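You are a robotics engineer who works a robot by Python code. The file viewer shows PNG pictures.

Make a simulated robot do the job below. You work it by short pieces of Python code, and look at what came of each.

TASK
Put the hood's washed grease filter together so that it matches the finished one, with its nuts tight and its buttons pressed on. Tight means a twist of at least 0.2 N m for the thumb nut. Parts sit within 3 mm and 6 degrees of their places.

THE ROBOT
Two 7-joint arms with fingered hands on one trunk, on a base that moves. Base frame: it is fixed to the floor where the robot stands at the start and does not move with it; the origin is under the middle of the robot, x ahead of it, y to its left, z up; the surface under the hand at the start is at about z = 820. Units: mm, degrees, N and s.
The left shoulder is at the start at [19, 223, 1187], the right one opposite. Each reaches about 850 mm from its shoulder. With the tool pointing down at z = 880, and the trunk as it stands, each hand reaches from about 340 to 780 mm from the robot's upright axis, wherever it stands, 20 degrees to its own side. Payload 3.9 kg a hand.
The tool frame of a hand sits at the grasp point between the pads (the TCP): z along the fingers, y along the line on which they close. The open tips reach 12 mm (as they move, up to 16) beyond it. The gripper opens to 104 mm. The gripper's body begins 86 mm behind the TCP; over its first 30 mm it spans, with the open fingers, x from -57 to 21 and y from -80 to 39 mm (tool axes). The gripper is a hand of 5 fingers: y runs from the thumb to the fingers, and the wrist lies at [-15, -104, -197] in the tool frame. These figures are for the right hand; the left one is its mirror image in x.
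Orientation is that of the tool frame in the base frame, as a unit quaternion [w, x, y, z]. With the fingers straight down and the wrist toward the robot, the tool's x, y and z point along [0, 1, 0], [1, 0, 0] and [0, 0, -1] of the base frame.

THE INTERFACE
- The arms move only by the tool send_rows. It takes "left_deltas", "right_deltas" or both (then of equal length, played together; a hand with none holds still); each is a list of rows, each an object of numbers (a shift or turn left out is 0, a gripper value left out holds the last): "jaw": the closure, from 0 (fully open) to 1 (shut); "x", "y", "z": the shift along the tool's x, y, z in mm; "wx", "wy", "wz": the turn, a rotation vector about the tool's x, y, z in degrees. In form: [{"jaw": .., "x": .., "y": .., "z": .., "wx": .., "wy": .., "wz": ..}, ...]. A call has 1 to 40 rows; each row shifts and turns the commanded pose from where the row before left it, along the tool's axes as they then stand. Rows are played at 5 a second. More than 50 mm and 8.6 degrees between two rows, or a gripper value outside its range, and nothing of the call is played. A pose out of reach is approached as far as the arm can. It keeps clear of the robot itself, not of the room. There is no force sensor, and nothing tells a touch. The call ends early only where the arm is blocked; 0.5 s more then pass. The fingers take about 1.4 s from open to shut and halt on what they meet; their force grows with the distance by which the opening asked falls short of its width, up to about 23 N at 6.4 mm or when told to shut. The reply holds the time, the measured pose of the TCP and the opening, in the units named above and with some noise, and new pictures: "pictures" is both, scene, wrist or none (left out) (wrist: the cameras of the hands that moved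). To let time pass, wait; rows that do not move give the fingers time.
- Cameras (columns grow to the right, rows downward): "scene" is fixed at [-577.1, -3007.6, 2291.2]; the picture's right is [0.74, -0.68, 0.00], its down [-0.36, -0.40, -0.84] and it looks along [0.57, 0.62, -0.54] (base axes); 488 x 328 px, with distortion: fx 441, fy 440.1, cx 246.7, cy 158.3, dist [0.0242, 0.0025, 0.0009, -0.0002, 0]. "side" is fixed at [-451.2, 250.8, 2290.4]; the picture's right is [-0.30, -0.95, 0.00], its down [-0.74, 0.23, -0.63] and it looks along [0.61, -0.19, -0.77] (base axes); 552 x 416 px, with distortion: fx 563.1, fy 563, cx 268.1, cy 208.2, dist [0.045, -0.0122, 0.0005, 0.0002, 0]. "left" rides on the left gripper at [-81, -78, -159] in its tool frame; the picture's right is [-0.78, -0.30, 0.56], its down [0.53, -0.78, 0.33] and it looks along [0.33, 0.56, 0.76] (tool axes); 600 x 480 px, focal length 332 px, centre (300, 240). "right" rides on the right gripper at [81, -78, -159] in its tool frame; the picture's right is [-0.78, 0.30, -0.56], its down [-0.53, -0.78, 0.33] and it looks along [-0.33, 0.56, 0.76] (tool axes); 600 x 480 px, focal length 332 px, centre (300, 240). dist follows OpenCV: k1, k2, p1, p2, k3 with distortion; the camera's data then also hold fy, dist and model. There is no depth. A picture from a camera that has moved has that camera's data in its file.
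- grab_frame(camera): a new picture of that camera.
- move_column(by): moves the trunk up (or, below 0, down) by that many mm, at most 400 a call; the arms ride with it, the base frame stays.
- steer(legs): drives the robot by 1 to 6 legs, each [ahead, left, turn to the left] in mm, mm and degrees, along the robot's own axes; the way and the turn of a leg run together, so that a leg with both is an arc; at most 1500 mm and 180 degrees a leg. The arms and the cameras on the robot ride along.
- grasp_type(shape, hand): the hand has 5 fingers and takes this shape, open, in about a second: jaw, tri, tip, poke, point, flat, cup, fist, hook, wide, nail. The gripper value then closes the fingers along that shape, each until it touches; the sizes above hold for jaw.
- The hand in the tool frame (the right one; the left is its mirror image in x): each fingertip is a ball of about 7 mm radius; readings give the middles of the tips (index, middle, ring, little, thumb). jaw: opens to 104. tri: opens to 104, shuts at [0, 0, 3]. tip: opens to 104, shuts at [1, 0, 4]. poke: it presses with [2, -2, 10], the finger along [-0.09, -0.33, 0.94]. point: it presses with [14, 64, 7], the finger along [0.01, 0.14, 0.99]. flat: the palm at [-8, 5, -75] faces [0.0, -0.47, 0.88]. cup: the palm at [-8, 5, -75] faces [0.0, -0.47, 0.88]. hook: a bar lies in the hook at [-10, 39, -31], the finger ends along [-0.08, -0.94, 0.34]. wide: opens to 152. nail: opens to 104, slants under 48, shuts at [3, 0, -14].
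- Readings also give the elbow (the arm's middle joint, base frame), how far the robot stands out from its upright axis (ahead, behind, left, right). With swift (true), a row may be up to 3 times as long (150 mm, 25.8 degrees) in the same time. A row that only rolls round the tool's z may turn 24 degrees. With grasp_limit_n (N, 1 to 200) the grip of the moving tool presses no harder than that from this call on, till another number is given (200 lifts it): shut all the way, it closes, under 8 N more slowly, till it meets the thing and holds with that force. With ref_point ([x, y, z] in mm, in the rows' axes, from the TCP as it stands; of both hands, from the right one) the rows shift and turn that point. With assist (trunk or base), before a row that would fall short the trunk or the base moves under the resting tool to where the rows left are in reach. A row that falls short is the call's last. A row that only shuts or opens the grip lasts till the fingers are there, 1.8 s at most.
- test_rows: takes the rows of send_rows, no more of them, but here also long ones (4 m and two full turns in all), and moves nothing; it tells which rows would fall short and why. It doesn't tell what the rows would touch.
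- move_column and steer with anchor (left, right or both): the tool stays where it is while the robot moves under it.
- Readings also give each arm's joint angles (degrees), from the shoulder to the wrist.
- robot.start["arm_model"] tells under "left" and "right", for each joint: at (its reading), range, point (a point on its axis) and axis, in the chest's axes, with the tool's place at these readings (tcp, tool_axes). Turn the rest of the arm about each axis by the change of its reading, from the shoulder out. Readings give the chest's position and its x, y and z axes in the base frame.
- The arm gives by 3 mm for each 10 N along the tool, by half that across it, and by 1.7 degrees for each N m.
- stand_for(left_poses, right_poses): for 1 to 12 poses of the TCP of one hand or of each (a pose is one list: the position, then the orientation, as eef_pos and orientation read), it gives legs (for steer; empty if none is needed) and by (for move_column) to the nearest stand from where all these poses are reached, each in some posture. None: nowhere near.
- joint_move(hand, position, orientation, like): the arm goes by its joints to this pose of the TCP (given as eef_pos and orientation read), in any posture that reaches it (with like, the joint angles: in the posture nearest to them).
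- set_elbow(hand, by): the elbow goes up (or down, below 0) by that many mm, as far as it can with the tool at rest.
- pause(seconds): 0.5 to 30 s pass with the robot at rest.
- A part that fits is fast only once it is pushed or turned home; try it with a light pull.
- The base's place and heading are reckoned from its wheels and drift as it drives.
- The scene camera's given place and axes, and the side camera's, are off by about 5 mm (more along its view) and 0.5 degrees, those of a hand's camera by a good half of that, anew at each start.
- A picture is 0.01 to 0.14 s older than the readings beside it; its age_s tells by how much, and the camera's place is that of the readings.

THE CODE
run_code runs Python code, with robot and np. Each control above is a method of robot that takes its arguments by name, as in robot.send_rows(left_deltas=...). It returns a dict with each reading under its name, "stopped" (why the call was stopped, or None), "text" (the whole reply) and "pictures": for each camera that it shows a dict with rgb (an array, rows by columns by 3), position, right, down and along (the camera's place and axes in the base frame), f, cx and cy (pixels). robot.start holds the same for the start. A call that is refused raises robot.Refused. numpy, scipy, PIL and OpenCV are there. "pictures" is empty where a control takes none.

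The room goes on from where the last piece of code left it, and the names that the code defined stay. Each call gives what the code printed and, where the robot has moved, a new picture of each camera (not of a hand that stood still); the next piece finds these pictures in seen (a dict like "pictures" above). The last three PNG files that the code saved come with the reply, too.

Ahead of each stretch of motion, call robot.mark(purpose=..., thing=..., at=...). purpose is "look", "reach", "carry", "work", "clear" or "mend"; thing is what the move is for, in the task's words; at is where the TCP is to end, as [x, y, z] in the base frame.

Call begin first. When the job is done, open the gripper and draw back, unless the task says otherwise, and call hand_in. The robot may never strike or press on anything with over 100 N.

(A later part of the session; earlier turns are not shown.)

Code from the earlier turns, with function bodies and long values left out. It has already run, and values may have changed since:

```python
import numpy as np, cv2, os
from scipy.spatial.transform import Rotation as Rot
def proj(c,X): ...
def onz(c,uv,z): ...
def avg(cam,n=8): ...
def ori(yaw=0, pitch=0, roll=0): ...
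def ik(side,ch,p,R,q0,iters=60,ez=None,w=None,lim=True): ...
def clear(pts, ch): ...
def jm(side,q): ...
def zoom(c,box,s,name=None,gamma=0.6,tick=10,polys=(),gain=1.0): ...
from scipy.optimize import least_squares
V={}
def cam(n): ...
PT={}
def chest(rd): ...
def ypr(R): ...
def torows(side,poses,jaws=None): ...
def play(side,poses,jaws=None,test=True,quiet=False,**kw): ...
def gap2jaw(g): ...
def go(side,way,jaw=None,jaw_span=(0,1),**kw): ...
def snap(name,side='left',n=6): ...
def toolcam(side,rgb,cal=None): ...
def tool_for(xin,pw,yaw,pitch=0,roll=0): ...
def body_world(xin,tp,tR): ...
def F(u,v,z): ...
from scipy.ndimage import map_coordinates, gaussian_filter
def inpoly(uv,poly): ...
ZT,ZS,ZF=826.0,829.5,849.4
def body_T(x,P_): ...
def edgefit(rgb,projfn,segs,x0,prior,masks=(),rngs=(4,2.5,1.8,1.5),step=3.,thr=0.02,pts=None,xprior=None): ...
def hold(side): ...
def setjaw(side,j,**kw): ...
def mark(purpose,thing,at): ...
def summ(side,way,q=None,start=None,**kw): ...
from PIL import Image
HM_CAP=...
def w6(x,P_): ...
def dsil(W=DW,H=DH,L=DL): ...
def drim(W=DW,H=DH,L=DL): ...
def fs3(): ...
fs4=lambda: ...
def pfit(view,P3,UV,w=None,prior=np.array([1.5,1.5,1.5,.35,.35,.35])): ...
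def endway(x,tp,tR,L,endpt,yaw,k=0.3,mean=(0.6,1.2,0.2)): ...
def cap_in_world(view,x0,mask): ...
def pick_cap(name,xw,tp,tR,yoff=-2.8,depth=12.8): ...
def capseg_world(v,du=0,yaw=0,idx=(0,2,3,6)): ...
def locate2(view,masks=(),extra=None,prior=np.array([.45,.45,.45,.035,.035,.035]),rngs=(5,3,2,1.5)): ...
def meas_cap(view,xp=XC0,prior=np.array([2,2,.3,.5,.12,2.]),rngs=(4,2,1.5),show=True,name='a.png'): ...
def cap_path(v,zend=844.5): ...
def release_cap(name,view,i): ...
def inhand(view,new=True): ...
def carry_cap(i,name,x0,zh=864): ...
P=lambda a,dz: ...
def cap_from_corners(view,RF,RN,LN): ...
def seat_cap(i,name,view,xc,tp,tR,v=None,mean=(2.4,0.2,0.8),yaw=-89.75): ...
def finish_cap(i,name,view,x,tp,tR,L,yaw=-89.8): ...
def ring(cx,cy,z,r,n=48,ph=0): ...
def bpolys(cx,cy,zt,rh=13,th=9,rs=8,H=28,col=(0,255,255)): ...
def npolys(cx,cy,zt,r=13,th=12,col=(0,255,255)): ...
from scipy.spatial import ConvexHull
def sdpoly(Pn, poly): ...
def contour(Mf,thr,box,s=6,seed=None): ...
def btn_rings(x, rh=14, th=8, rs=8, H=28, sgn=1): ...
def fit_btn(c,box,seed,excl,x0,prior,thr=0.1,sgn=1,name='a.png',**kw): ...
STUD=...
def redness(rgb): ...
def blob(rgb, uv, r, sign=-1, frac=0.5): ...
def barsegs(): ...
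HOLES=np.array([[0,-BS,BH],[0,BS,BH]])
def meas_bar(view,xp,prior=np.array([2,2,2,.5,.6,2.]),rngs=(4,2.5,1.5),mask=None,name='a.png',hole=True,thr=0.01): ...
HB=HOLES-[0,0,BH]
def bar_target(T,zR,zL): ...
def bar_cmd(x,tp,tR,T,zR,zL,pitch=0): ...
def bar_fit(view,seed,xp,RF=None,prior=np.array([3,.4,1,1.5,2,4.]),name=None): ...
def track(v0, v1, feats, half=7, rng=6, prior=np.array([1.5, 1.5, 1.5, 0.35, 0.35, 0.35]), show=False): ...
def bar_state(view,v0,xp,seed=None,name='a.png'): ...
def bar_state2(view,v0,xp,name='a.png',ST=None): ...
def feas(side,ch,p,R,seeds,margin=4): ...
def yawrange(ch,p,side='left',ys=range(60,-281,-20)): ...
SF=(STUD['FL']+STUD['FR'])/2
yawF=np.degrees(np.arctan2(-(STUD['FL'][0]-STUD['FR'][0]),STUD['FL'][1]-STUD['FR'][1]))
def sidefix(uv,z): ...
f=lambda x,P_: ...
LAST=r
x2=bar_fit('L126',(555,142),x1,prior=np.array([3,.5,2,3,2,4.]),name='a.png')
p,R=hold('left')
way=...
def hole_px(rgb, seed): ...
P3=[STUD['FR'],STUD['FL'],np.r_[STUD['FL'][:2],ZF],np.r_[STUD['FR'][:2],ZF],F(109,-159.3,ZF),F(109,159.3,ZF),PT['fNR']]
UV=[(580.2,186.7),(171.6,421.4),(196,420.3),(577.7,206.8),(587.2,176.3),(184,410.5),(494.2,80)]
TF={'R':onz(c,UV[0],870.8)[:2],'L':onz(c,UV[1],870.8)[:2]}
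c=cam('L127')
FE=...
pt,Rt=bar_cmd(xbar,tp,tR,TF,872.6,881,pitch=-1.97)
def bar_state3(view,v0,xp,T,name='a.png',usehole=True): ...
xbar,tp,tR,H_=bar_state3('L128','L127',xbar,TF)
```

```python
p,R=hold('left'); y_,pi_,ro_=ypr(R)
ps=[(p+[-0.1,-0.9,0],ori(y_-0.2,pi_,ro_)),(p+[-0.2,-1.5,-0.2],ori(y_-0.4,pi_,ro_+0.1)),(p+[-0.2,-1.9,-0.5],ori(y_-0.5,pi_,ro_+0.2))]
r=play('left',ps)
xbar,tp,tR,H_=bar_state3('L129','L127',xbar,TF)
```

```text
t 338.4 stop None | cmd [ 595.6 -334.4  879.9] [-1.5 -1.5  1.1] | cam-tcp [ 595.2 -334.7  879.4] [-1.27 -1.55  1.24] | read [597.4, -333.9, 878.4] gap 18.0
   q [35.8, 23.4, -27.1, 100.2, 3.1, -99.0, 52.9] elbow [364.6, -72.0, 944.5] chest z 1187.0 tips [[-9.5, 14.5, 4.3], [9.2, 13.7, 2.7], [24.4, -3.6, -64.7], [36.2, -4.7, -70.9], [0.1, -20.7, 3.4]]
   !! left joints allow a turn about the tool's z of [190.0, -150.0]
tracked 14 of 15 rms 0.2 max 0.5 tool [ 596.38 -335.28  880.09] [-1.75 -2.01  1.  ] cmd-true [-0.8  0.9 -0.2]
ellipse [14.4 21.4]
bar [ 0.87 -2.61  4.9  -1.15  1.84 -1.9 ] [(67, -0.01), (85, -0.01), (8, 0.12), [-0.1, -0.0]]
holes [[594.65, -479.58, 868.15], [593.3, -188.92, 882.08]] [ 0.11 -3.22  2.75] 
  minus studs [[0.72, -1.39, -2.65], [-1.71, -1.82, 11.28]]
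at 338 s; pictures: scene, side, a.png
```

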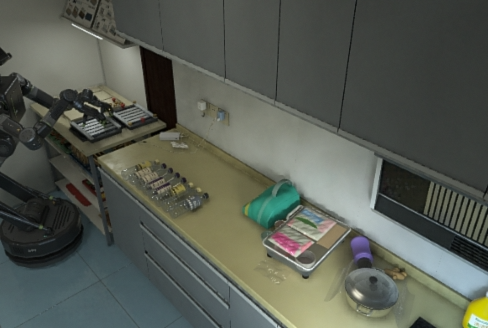

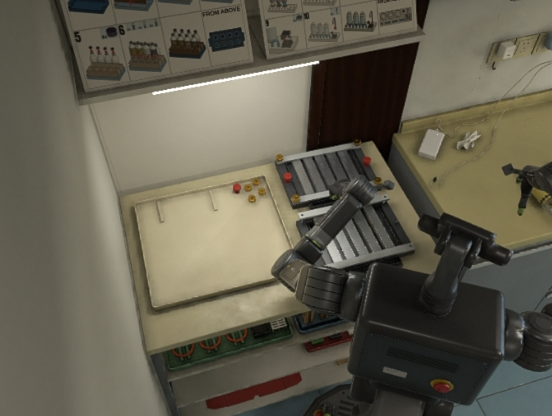

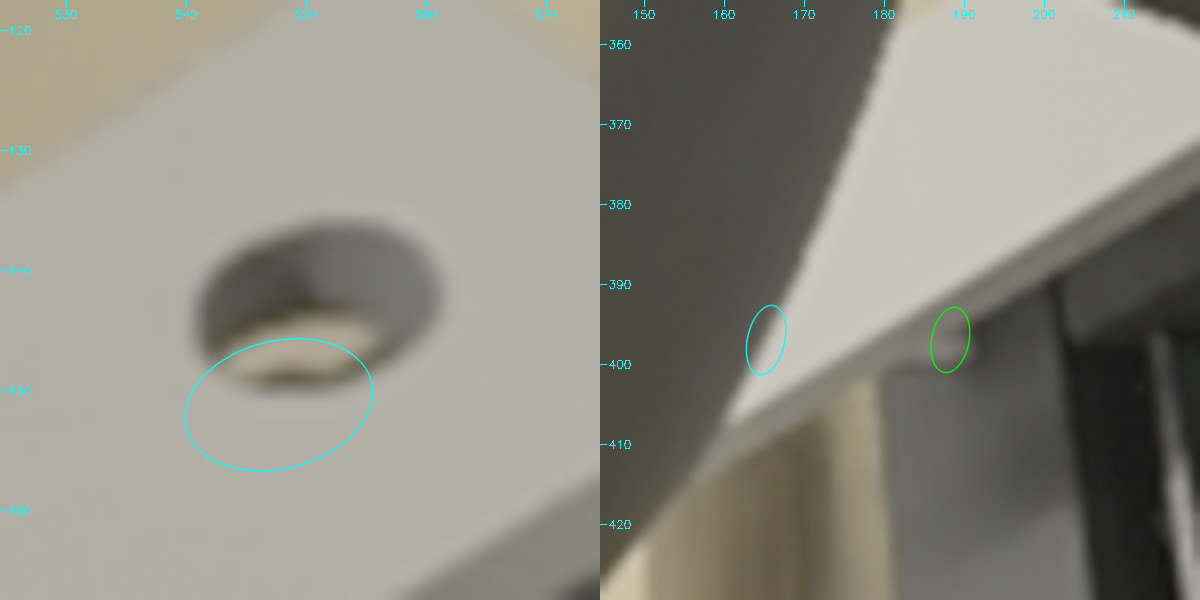

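```python
p,R=hold('left'); y_,pi_,ro_=ypr(R)
ps=[(p+[0,1.0,-0.3],R),(p+[0,1.4,-1.5],R),(p+[0,1.4,-3.0],R)]
r=play('left',ps)
xbar,tp,tR,H_=bar_state3('L130','L127',xbar,TF)
```

```text
t 339.4 stop None | cmd [ 595.6 -333.   876.9] [-1.5 -1.5  1.1] | cam-tcp [ 597.  -331.7  877.5] [-1.34 -1.53  1.19] | read [596.8, -332.0, 877.1] gap 17.6
   q [35.4, 23.6, -26.9, 100.3, 3.1, -98.6, 52.9] elbow [364.2, -73.5, 944.4] chest z 1187.0 tips [[-9.5, 14.5, 4.3], [8.0, 14.5, 2.3], [24.4, -3.6, -64.7], [36.2, -4.7, -70.9], [-1.2, -20.1, 3.2]]
   !! left joints allow a turn about the tool's z of [190.0, -150.0]
tracked 13 of 15 rms 0.3 max 0.8 tool [ 596.84 -333.45  877.35] [-1.77 -2.05  0.98] cmd-true [-1.3  0.5 -0.4]
ellipse [14.5 21.4]
bar [ 0.71 -2.62  5.02 -0.76  1.94 -1.42] [(68, -0.1), (85, -0.05), (7, 0.04), [-0.1, 0.1]]
holes [[593.84, -477.9, 865.0], [595.02, -187.27, 879.51]] [-0.38 -2.86  2.86] 
  minus studs [[-0.09, 0.29, -5.8], [0.01, -0.17, 8.71]]
at 339 s; pictures: scene, side, a.png
```

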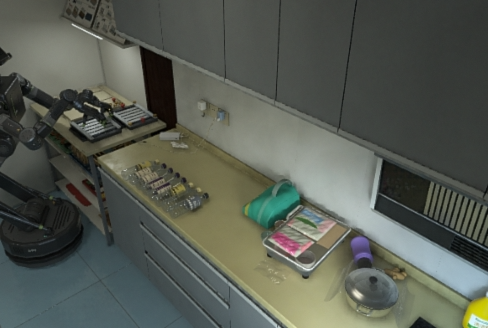

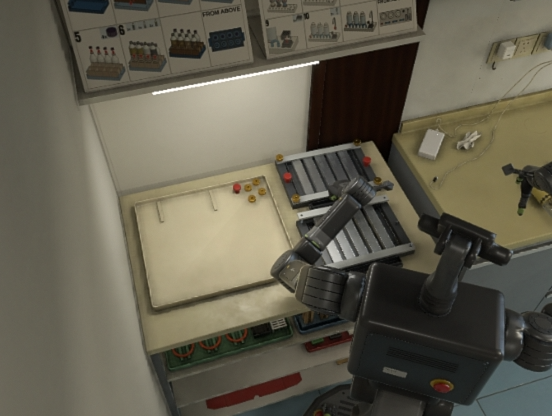

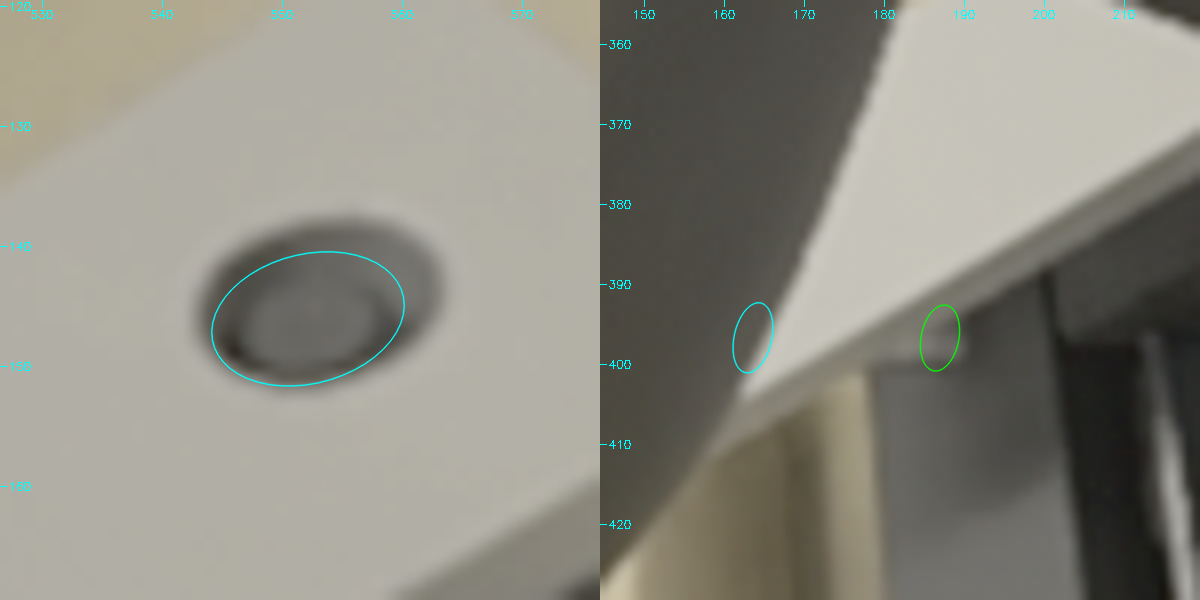

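```python
p,R=hold('left'); y_,pi_,ro_=ypr(R)
ps=[(p+[0,0,-k*7.5],ori(y_,pi_,ro_-1.6*k)) for k in (0.3,0.55,0.72,0.86,1)]
r=play('left',ps)
xbar,tp,tR,H_=bar_state3('L131','L127',xbar,TF,usehole=False)
s_=avg('side',6); zoom(s_,(280,195,330,240),14,'b.png',gamma=0.7,tick=10)
```

```text
t 340.8 stop None | cmd [ 595.6 -333.   869.4] [-1.5 -1.5 -0.5] | cam-tcp [ 596.1 -331.8  869.8] [-1.33 -1.58 -0.16] | read [597.1, -329.8, 869.5] gap 17.6
   q [33.9, 23.9, -26.2, 100.5, 3.3, -96.6, 53.6] elbow [360.6, -63.9, 936.5] chest z 1187.0 tips [[-9.5, 14.5, 4.3], [8.0, 14.5, 2.3], [24.4, -3.6, -64.7], [36.2, -4.7, -70.9], [-1.2, -20.1, 3.2]]
   !! left joints allow a turn about the tool's z of [210.0, -150.0]
tracked 13 of 15 rms 1.4 max 5.8 tool [ 596.57 -332.95  869.19] [-1.77 -2.2  -0.33] cmd-true [-1.  -0.   0.2]
bar [ 0.73 -2.6   5.   -0.86  1.6  -1.63] [(67, -0.05), (86, -0.02), (8, 0.06)]
holes [[593.97, -477.64, 861.07], [594.39, -186.7, 867.13]] [-0.15 -3.07  1.19] 
  minus studs [[0.05, 0.56, -9.73], [-0.62, 0.4, -3.67]]
at 341 s; pictures: scene, left, side, a.png, b.png
```

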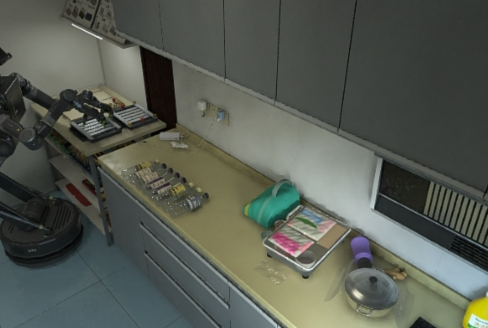

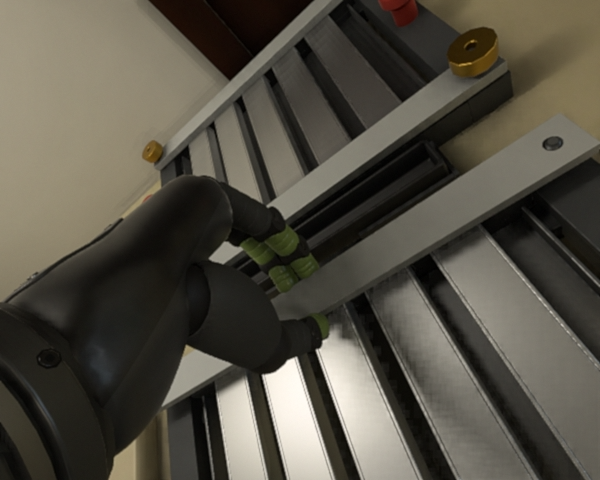

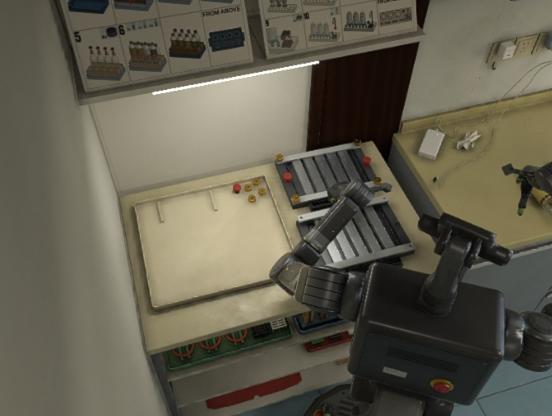

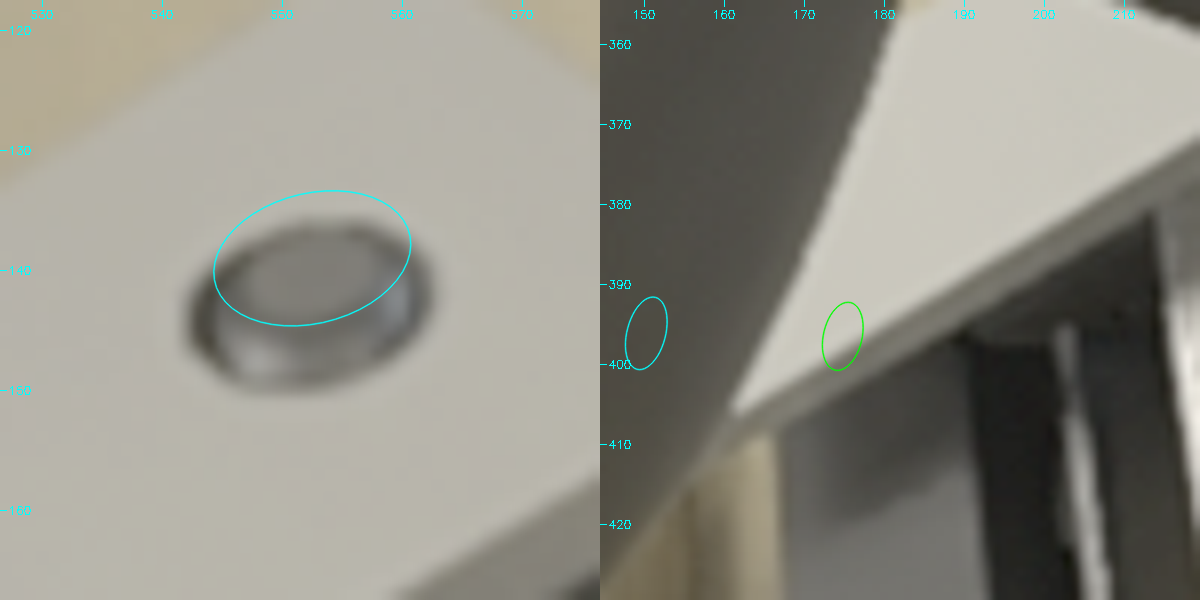

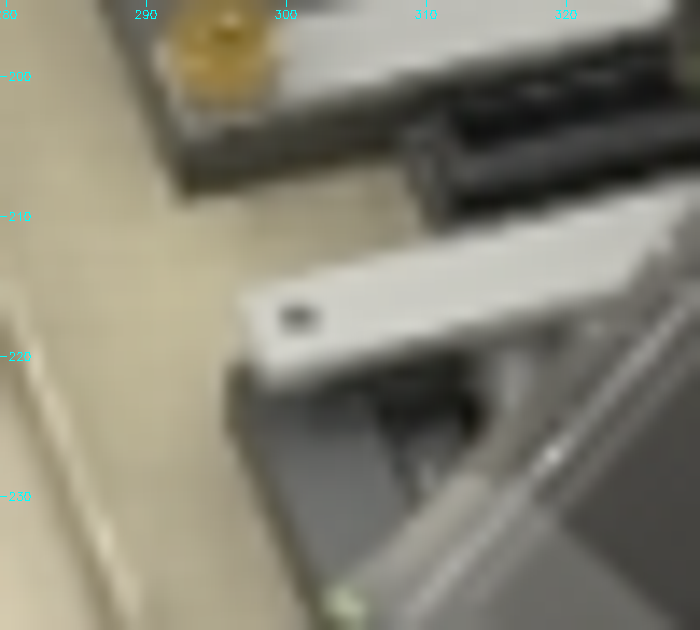

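```python
p,R=hold('left'); y_,pi_,ro_=ypr(R)
ps=[(p+[0,0,-k*4],ori(y_,pi_,ro_-0.7*k)) for k in (0.5,1)]
r=play('left',ps,quiet=True)
x_,tp,tR,H_=bar_state3('L132','L127',xbar,TF,usehole=False)
assert H_[1,2]<865 and H_[0,2]<863
p,R=hold('left'); g=gap2jaw(32)
mark('clear','clamp bar',p+[0,0,32])
ps=[(p,R),(p,R),(p+[0,0,1],R),(p+[0,0,8],R),(p+[0,1,19],R),(p+[0,4,32],R)]
r=play('left',ps,[g]*6)
c=snap('L133'); zoom(c,(100,0,600,480),2.4,'a.png',gamma=0.6,tick=20)
```

```text
tracked 13 of 15 rms 0.56 max 1.7 tool [ 595.74 -333.63  865.91] [-1.64 -2.07 -1.02] cmd-true [-0.2  0.7 -0.5]
bar [ 0.76 -2.61  5.03 -0.84  1.63 -1.66] [(68, -0.04), (86, -0.03), (8, -0.04)]
holes [[593.47, -478.38, 859.41], [593.21, -187.39, 862.14]] [ 0.02 -2.91  0.54] 
  minus studs [[-0.45, -0.18, -11.39], [-1.8, -0.29, -8.66]]
t 344.1 stop None | cmd [ 595.6 -329.   897.4] [-1.5 -1.5 -1.2] | cam-tcp [ 596.4 -329.1  898.5] [-1.32 -1.57 -0.81] | read [596.3, -327.0, 898.7] gap 32.4
   q [35.8, 24.3, -24.6, 103.0, 4.9, -100.2, 52.1] elbow [367.5, -67.5, 944.6] chest z 1187.0 tips [[-9.0, 22.6, 4.6], [8.9, 22.2, 3.8], [25.6, -6.9, -55.4], [35.7, -7.8, -61.6], [-0.8, -24.2, 3.5]]
   !! left joints allow a turn about the tool's z of [220.0, -30.0]
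at 344 s; pictures: scene, left, side, a.png
```

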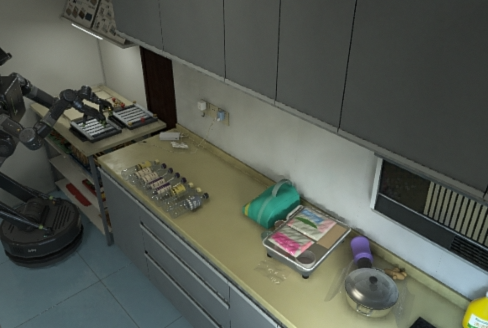

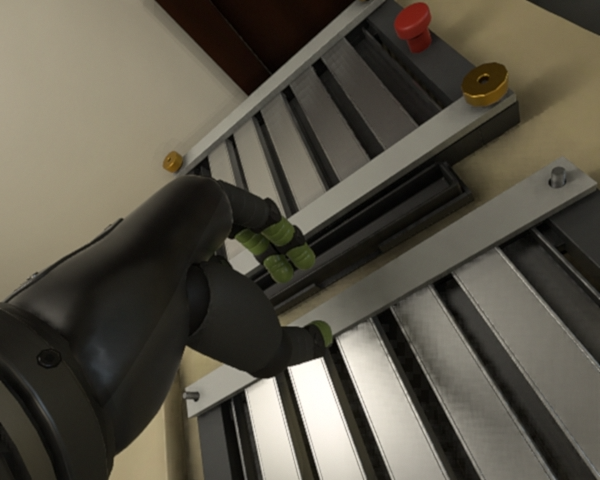

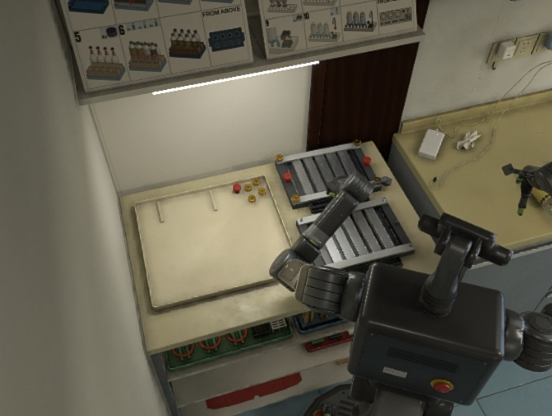

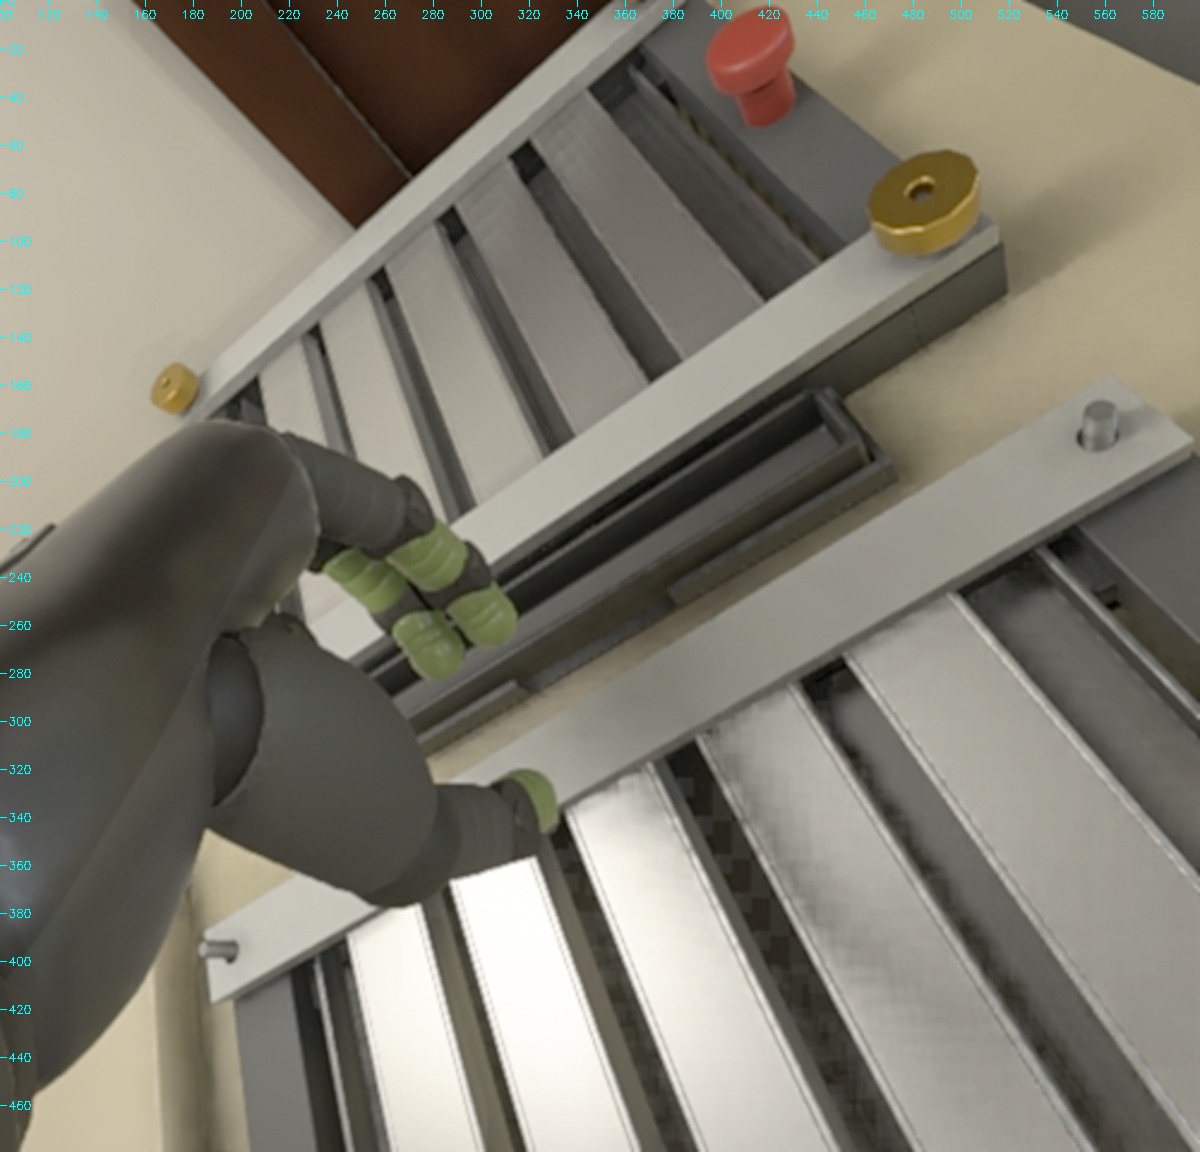

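```python
GC=np.array([2.6,-0.8,0])   # middle of the three-finger pinch on a round thing
p,R=hold('left'); Rt=ori(0,0); pt=np.r_[PT['n1'][:2],862]-Rt@GC+[0,-1,0]
way=[(p+[8,20,8],R),(np.r_[pt[:2]+[-8,-12],897],Rt),(pt,Rt)]
summ('left',way)
mark('reach','thumb nut',np.r_[pt[:2],841])
r=go('left',way,jaw=gap2jaw(35),jaw_span=(0.1,0.5),v0=12,acc=10,v1=7,vmax=42,blend=[10,18])
c=snap('L134'); zoom(c,(230,120,450,380),4.5,'a.png',gamma=0.9,tick=20,polys=sum([npolys(*PT[k][:2],843.5,13,10) for k in ('n1','n2','n3','n4')],[]))
zoom(c,(290,270,370,350),12,'b.png',gamma=0.9,tick=10)
```

```text
rows 11 max y 62.0 end [372.  62. 994.] clear wall,table,chest [248.  32. 100.] jm 15.0 err 0.0 [ 28.  47.  -3.  77.  29. -72.  26.]
t 347.7 stop None | cmd [750.  -67.1 862. ] [0. 0. 0.] | cam-tcp [751.3 -68.1 862.4] [ 0.14 -0.37 -0.11] | read [752.2, -66.8, 864.2] gap 35.0
   q [27.6, 46.8, -2.1, 77.4, 28.3, -71.4, 25.8] elbow [372.1, 60.6, 991.2] chest z 1187.7 tips [[-9.2, 25.1, 4.0], [8.9, 23.8, 4.0], [25.6, -6.9, -55.4], [35.7, -7.8, -61.6], [-0.1, -25.2, 3.4]]
   !! left joints allow a turn about the tool's z of [80.0, -100.0]
at 348 s; pictures: scene, left, side, a.png, b.png
```

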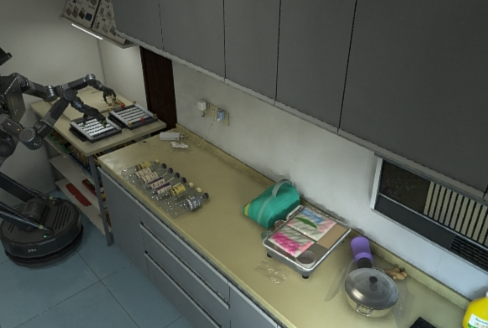

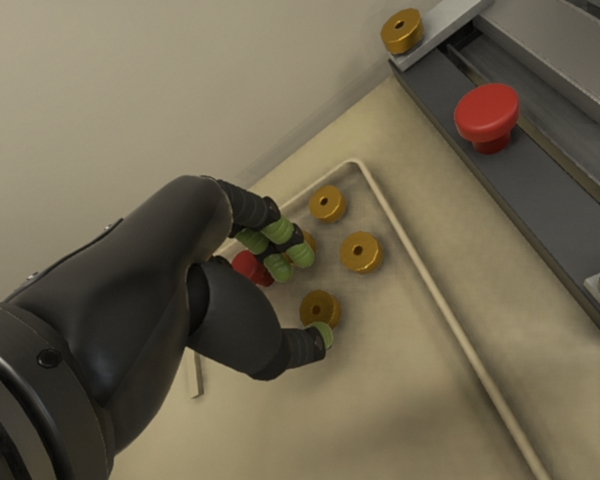

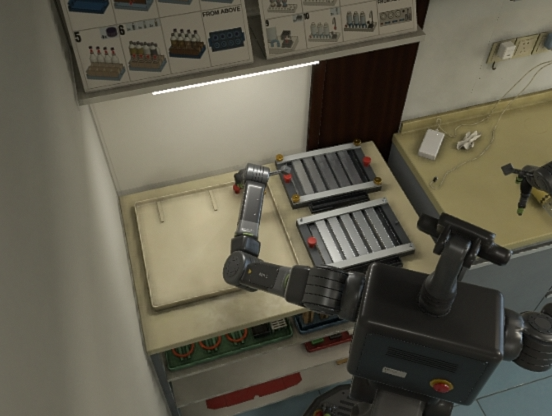

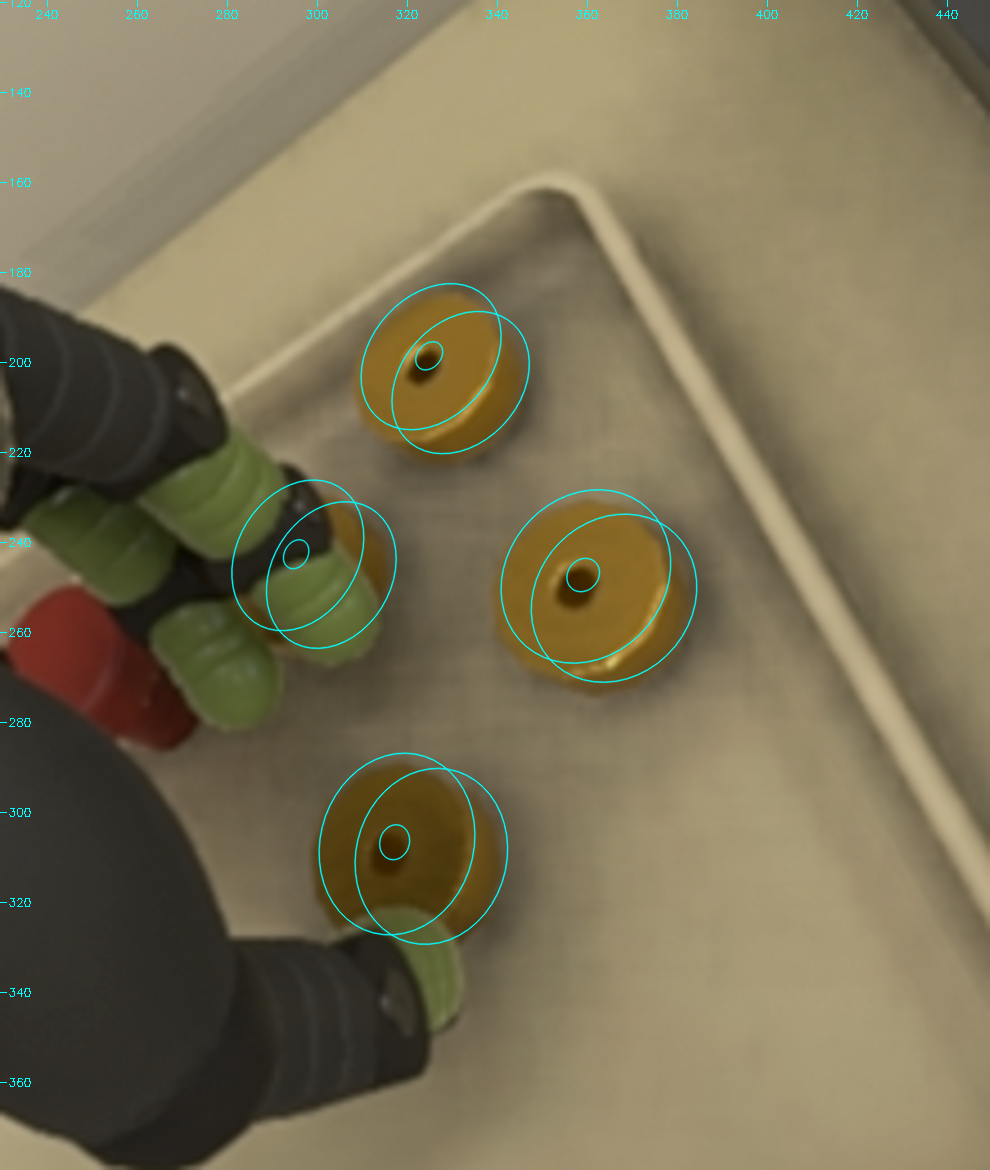

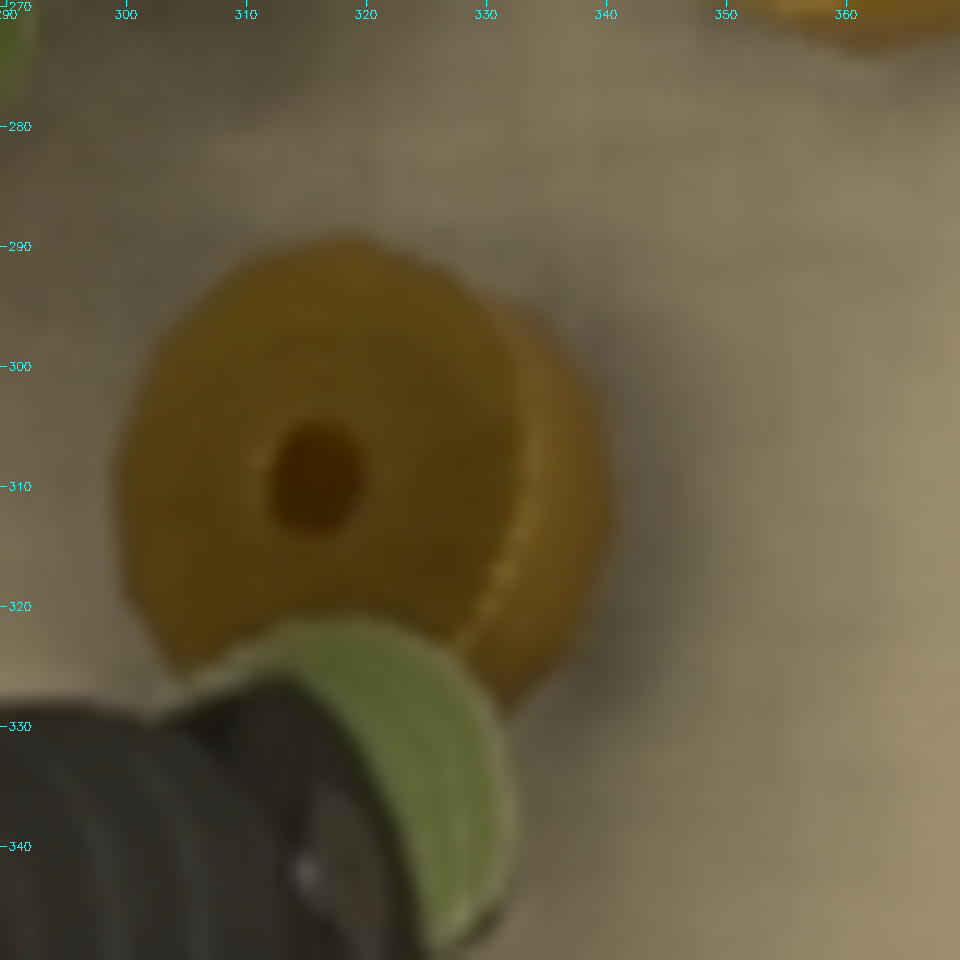

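```python
def brass(rgb):
    f=rgb.astype(float)+1; return (f[...,0]-f[...,2])/(f[...,0]+f[...,2])-1.5*np.clip((f[...,1]-0.88*f[...,0])/f[...,0],0,1)
NR_,NT_=13.2,9.0
def nut_pts(x,sgn=1,R_=None,th=None):
    R_=NR_ if R_ is None else R_; th=NT_ if th is None else th
    Rm=Rot.from_rotvec(np.radians([x[4],x[5],0])).as_matrix()
    return [ring(0,0,sgn*z,r,12,np.radians(x[3]))@Rm.T+x[:3] for r,z in ((R_-0.5,0),(R_,0.6),(R_,th-0.3))]
def fit_nut(c,hole,x0,prior,excl=(),sgn=1,name='a.png',free=False,thr=0.42,w=0.25,ret=False):
    u=np.round(hole).astype(int); box=(u[0]-32,u[1]-32,u[0]+38,u[1]+34)
    Pn=contour(brass(c['rgb']),thr,box,seed=(u[0]+7,u[1]-7))
    for m in excl: Pn=Pn[~inpoly(Pn,np.array(m,float))]
    best=None
    for ph in (0,10,20):
        x1=np.r_[x0[:3],ph,x0[4:],NR_,NT_]; pr=np.r_[prior[:3],1e3,prior[4:],(1,3) if free else (.01,.01)]
        res=lambda x:sdpoly(Pn,proj(c,np.vstack(nut_pts(x,sgn,x[6],x[7]))))
        s=least_squares(lambda x:np.r_[res(x)/0.4/2.5,(proj(c,x[None,:3])[0]-hole)/w,(x-x1)/pr],x1,loss='soft_l1')
        if best is None or s.cost<best.cost: best=s
    x=best.x; x[3]%=30; e=sdpoly(Pn,proj(c,np.vstack(nut_pts(x,sgn,x[6],x[7]))))
    Rm=Rot.from_rotvec(np.radians([x[4],x[5],0])).as_matrix(); bot=x[:3]+Rm@[0,0,sgn*15]
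    print('nut',x.round(2),'bottom',bot.round(2),'rms',e.std().round(2),'n',len(Pn))
    im=zoom(c,box,8,None,gamma=0.7,polys=[(p_,(0,255,255)) for p_ in nut_pts(x,sgn,x[6],x[7])[1:]])
    for p_ in Pn: cv2.circle(im,tuple(np.round((p_-box[:2]+.5)*8-.5).astype(int)),1,(0,0,255),-1)
    if name: Image.fromarray(im).save(name)
    return (x[:6],bot,im) if ret else (x[:6],bot)
tc=toolcam('left',V['L134']['rgb'])
h3,_=blob(tc['rgb'],(357.5,250.5),7,frac=0.5); h1,_=blob(tc['rgb'],(316,309.5),7,frac=0.5); h4,_=blob(tc['rgb'],(323.5,201),6,frac=0.5); print(h1,h3,h4)
x3,_=fit_nut(tc,h3,np.array([-38,20,19,0,0,0.]),np.array([9,9,.5,1,.3,.3]),free=True,name='a.png')
TH35=[(298,332),(303,324),(312,318.5),(324,319),(331,326),(335,335),(300,345)]
x1,_=fit_nut(tc,h1,np.array([3,-2,19,0,0,0.]),np.array([9,9,.5,1,.3,.3]),excl=[TH35],free=True,name='b.png')
tp,tR=pfit('L134',[PT['n1'],PT['n3'],PT['n4']],[h1,h3,h4],prior=np.array([3,3,3,.2,.2,.2]))
print(((PT['n1']-tp)@tR).round(2))
```

```text
[315.87405396 309.71881104] [357.68630981 250.24743652] [323.75878906 201.27980042]
nut [-3.550e+01  1.757e+01  1.901e+01  3.340e+00 -1.000e-01  1.000e-02
  1.305e+01  1.013e+01] bottom [-35.5   17.6   34.01] rms 0.29 n 118
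nut [ 6.55 -3.39 19.    2.3  -0.04  0.04 13.25  9.71] bottom [ 6.56 -3.38 34.  ] rms 0.29 n 90
cam [ 0.81 -1.81 -0.13 -0.04 -0.    0.01] [[0.0, -0.1], [0.1, 0.1], [-0.1, -0.1]] 
 tool [752.5 -69.8 862.6] [ 0.13 -0.41 -0.13] cmd-true [-2.5  2.7 -0.6]
[ 6.39 -3.42 19.12]
at 348 s; pictures: a.png, b.png
```

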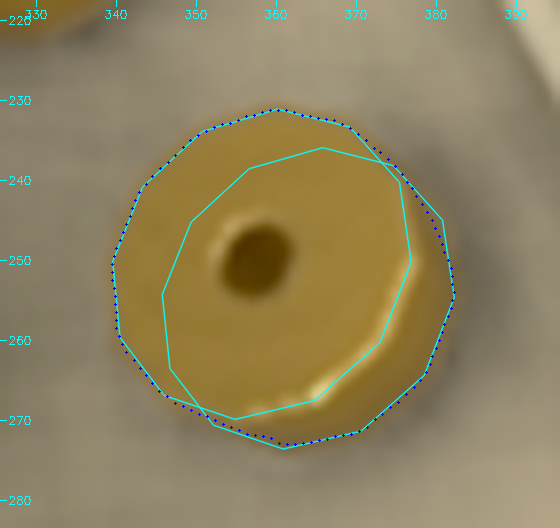

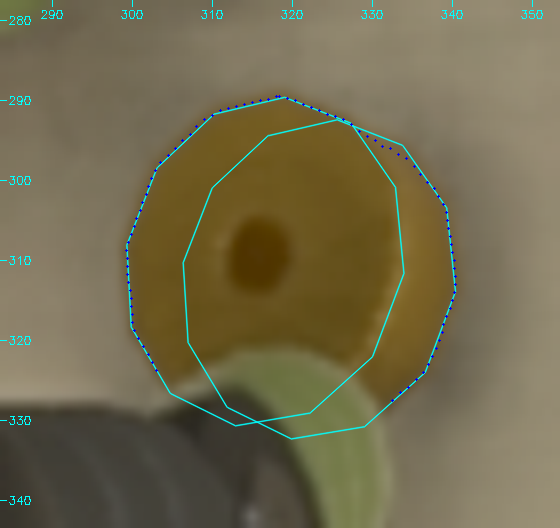

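```python
NR_,NT_=13.1,10.0
p,R=hold('left'); d=R@(np.array([6.5,-3.4,19.1])-np.array([2.6,-0.8,-2.6])); pt=p+d; Rt=ori(-0.1,0.3,0.1); print(pt.round(1))
r=go('left',[(np.r_[pt[:2],853],Rt),(pt,Rt)],v0=6,acc=3,v1=3,vmax=8,blend=4,quiet=True)
setjaw('left',1.0,grasp_limit_n=12)
c=snap('L135'); zoom(c,(260,250,360,350),10,'b.png',gamma=0.7,tick=10)
```

```text
[747.4 -63.2 840.3]
t 350.5 stop None | cmd [747.4 -63.2 840.3] [-0.1  0.3  0.1] | cam-tcp [748.7 -63.6 841.1] [0.07 0.16 0.22] | read [749.3, -62.5, 839.9] gap 21.3
   q [25.7, 46.1, -2.0, 76.0, 27.9, -68.9, 25.6] elbow [365.6, 62.4, 987.3] chest z 1187.7 tips [[-9.5, 18.6, 3.3], [8.8, 17.8, 2.3], [24.9, -6.6, -60.8], [36.4, -7.3, -67.6], [0.4, -16.2, 2.9]]
   !! left joints allow a turn about the tool's z of [80.0, -100.0]
at 350 s; pictures: scene, left, side, b.png
```

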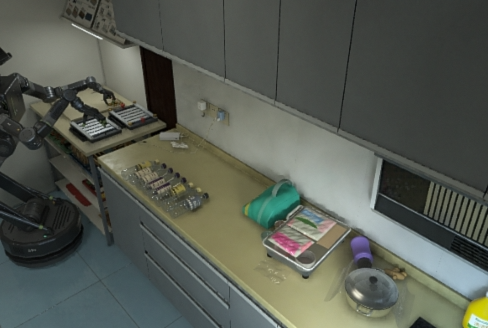

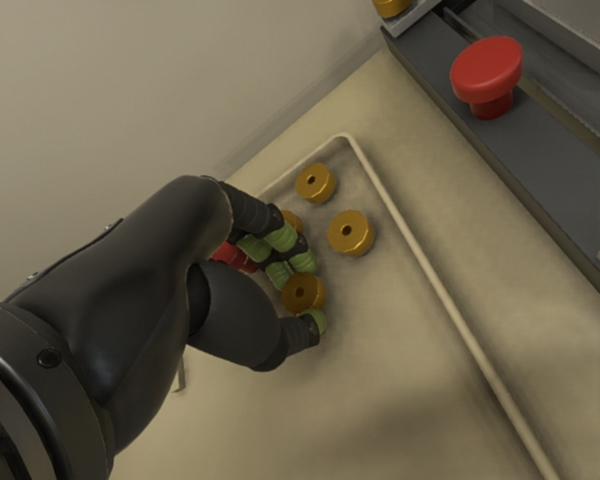

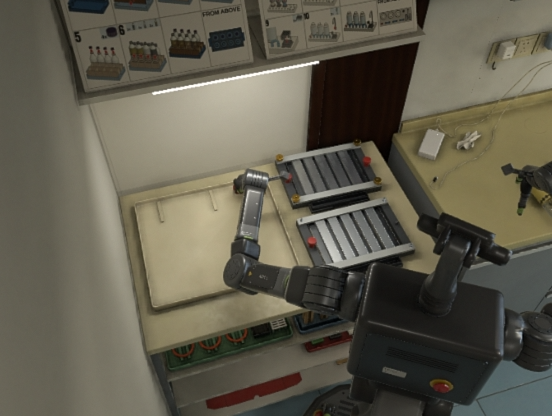

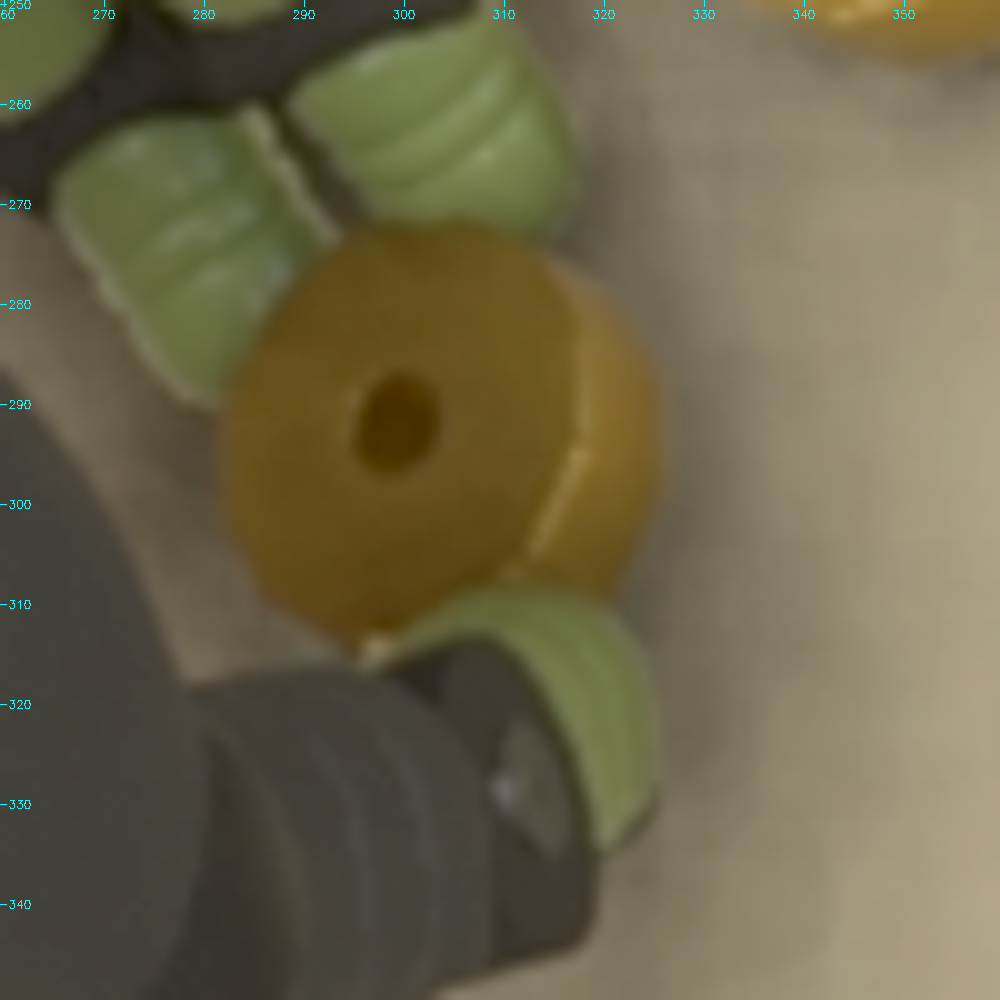

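```python
TH_N=[(290,322),(294,312),(303,307),(314,305.5),(324,310),(329,325),(290,335)]
def nut_in_hand(view,x0,prior=np.array([3,3,.4,1,2,2.]),name='a.png',seed=None,ret=False):
    tc=toolcam('left',V[view]['rgb']); u=proj(tc,np.array([x0[:3]]))[0] if seed is None else np.array(seed,float)
    g=gaussian_filter(tc['rgb'].astype(float).mean(-1),1.5); i0,j0=int(u[0])-7,int(u[1])-7; sub=g[j0:j0+15,i0:i0+15]; j,i=np.unravel_index(sub.argmin(),sub.shape)
    h,_=blob(tc['rgb'],(i0+i,j0+j),7,frac=0.5); print('hole px',h.round(2),end=' ')
    return fit_nut(tc,h,x0,prior,excl=[TH_N],name=name,ret=ret)
h3,_=blob(V['L135']['rgb'],(346,230),7); h4,_=blob(V['L135']['rgb'],(311,179.5),6)
tc=toolcam('left',V['L135']['rgb']); print('n3,n4 depth by spacing',[round(np.linalg.norm(onz(tc,h3,z)-onz(tc,h4,z)),2) for z in(-4,-2.5,-1)],np.linalg.norm(PT['n3']-PT['n4']).round(2))
xn,bn=nut_in_hand('L135',np.array([2.6,0.5,-2.6,0,0,0.]))
p,R=hold('left'); Rt=ori(35,0,0); tgt=STUD['FL']+[0,0,8]
pt=tgt-Rt@(bn-[10,3,0])+[-1,0.7,-0.4]
way=[(np.r_[p[:2]+[-2,-2],890],R),(np.r_[pt[:2]+[8,10],900],Rt),(pt,Rt)]
q1,e1=summ('left',way)
for y in (-100,-160,-190,-210):
    rows=[dict(wz=(35-y)/10)]*10
    print(y,robot.test_rows(left_deltas=torows('left',way)+rows)['text'].split('\n')[0])
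```

```text
n3,n4 depth by spacing [np.float64(49.59), np.float64(50.05), np.float64(50.51)] 49.83
hole px [299.27 292.  ] nut [ 2.    1.71 -3.82 12.97 -2.34  4.61 13.1  10.  ] bottom [ 3.21  2.32 11.12] rms 0.5 n 103
rows 9 max y 66.0 end [311. -72. 905.] clear wall,table,chest [244. -10.  74.] jm 0.0 err 0.0 [  24.   17.   -1.  109.  -19. -115.   54.]
-100 every row is in reach
-160 every row is in reach
-190 every row is in reach
-210 every row is in reach
at 350 s; pictures: scene, side, a.png
```

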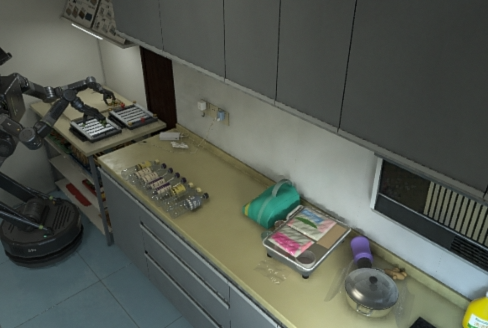

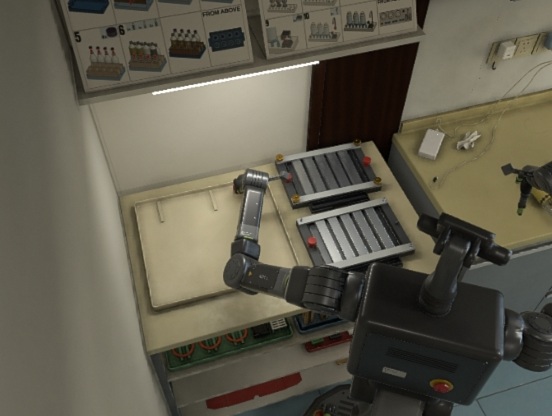

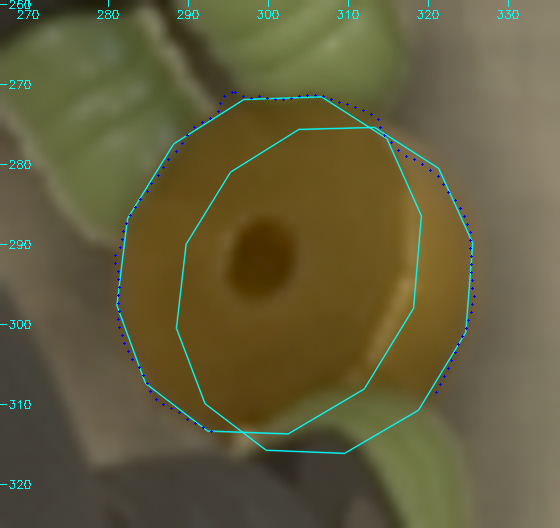

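```python
def clear2(pts):
    seg=np.vstack([np.linspace(pts[1],pts[3],8)[1:],np.linspace(pts[3],pts[5],8)[1:]])
    dx=np.maximum(305-seg[:,0],0); d1=np.hypot(dx,np.maximum(seg[:,2]-826,0))
    d2=np.hypot(np.maximum(355-seg[:,0],0),np.maximum(seg[:,2]-880,0))
    return min(d1.min(),d2.min())-60
def stroke_sim(p,y0,y1,q,step=15,show=True):
    ch=chest(LAST); out=[]
    for y in np.arange(y0,y1-0.1*np.sign(y0-y1),-step*np.sign(y0-y1)):
        for k in range(1):
            q,err,pts=ik('left',ch,p,ori(y),q)
        out.append((y,q.copy(),err,pts))
        if show: print(f"  {y:5.0f} q {q.round()} elbow {pts[3].round()} tab {clear2(pts):.0f} chest {clear(pts,ch)[2]:.0f} jm {jm('left',q):.0f} err {err:.1f}")
    return q
Rt=ori(0,0,0); pt=tgt-Rt@(bn-[10,3,0])
q1,e1=summ('left',[(np.r_[p[:2]+[-2,-2],890],R),(np.r_[pt[:2]+[8,10],900],Rt),(pt,Rt)])
q2=stroke_sim(np.r_[STUD['FL'][:2],878],0,-240,q1,step=20); q3=stroke_sim(np.r_[STUD['FL'][:2],878],-220,20,q2,step=40)
```

```text
rows 8 max y 73.0 end [334.  56. 952.] clear wall,table,chest [237.  37. 146.] jm 19.0 err 0.0 [ 18.  41.  -7. 115.  18. -96.  48.]
      0 q [ 18.  40.  -9. 114.  16. -95.  49.] elbow [331.  52. 948.] tab 12 chest 143 jm 20 err 0.0
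    -20 q [ 14.  46.  -6. 113.  31. -82.  33.] elbow [329.  87. 967.] tab 31 chest 159 jm 31 err 0.0
    -40 q [ 12.  52.  -4. 109.  48. -72.  12.] elbow [333. 110. 990.] tab 52 chest 172 jm 35 err 0.0
    -60 q [ 15.  55.  -6. 102.  66. -69. -13.] elbow [ 344.  116. 1008.] tab 68 chest 179 jm 42 err 0.0
    -80 q [ 22.  55. -10.  93.  80. -74. -38.] elbow [ 360.  105. 1015.] tab 75 chest 179 jm 41 err 0.0
   -100 q [ 31.  53. -15.  83.  88. -85. -61.] elbow [ 381.   80. 1019.] tab 79 chest 173 jm 30 err 0.0
   -120 q [ 40.  49. -21.  73.  90. -97. -80.] elbow [ 403.   49. 1027.] tab 87 chest 165 jm 18 err 0.0
   -140 q [  49.   46.  -28.   64.   89. -108.  -98.] elbow [ 423.   16. 1038.] tab 98 chest 156 jm 7 err 0.0
   -160 q [  57.   43.  -40.   57.   89. -115. -117.] elbow [ 439.   -9. 1059.] tab 119 chest 151 jm 0 err 0.0
   -180 q [  69.   43.  -65.   53.   97. -115. -135.] elbow [ 456.  -24. 1096.] tab 135 chest 152 jm 0 err 0.0
   -200 q [  77.   42.  -83.   54.   99. -115. -152.] elbow [ 464.  -39. 1123.] tab 135 chest 150 jm 0 err 0.0
   -220 q [  80.   41.  -91.   59.   95. -115. -167.] elbow [ 467.  -45. 1136.] tab 135 chest 148 jm 0 err 0.0
   -240 q [  89.   45. -106.   72.   94. -109. -172.] elbow [ 468.  -22. 1170.] tab 142 chest 158 jm 0 err 37.3
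   -220 q [  86.   41. -103.   59.  102. -110. -168.] elbow [ 470.  -49. 1158.] tab 135 chest 148 jm 4 err 0.0
   -180 q [  83.   45.  -97.   53.  117. -104. -139.] elbow [ 466.  -23. 1147.] tab 135 chest 156 jm 11 err 0.0
   -140 q [  80.   57.  -93.   64.  126.  -85. -106.] elbow [ 448.   44. 1147.] tab 135 chest 178 jm 30 err 0.0
   -100 q [ 80.  70. -94.  83. 123. -56. -69.] elbow [ 414.  111. 1159.] tab 135 chest 200 jm 41 err 0.0
    -60 q [  85.   78. -103.  102.   86.  -35.   -2.] elbow [ 389.  145. 1172.] tab 135 chest 208 jm 42 err 0.0
    -20 q [  83.   75. -101.  113.   44.  -55.   70.] elbow [ 399.  133. 1167.] tab 135 chest 206 jm 31 err 0.0
     20 q [ 81.  64. -98. 111.  43. -86. 108.] elbow [ 434.   78. 1154.] tab 135 chest 190 jm 29 err 0.0
at 350 s; pictures: none, as the robot has not moved
```

```python
bn0=np.array([2.4,2.0,11.8]); pt=tgt-Rt@(bn0-[10,3,0])+[-1,0.7,-0.4]
way=[(np.r_[p[:2]+[-3,-2],888],R),(np.r_[pt[:2]+[12,12],899],Rt),(pt,Rt)]
mark('carry','thumb nut',STUD['FL']+[0,0,11])
r=go('left',way,v0=5,acc=7,v1=4,vmax=36,blend=[20,6])
c=snap('L136'); zoom(c,(0,0,600,480),2,'c.png',gamma=0.7,tick=50); zoom(c,(260,250,370,350),10,'b.png',gamma=0.7,tick=10)
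xn,bn=nut_in_hand('L136',np.array([2.3,2.0,-3.2,0,0,0.]))
```

```text
t 353.4 stop None | cmd [ 594.9 -178.8  890.2] [0. 0. 0.] | cam-tcp [ 594.6 -179.4  892. ] [0.14 0.06 0.23] | read [594.6, -178.9, 890.5] gap 21.5
   q [17.6, 41.5, -7.2, 115.6, 18.4, -96.5, 48.4] elbow [331.4, 57.0, 953.7] chest z 1187.8 tips [[-8.5, 17.8, 3.2], [9.3, 17.5, 2.8], [25.0, -5.1, -65.8], [36.5, -5.4, -71.0], [0.4, -16.2, 2.9]]
   !! left joints allow a turn about the tool's z of [220.0, -30.0]
hole px [299.85 292.38] nut [ 2.3   1.86 -3.17 10.62 -1.42  3.52 13.1  10.  ] bottom [ 3.22  2.24 11.79] rms 0.46 n 101
at 353 s; pictures: scene, left, side, c.png, b.png, a.png
```

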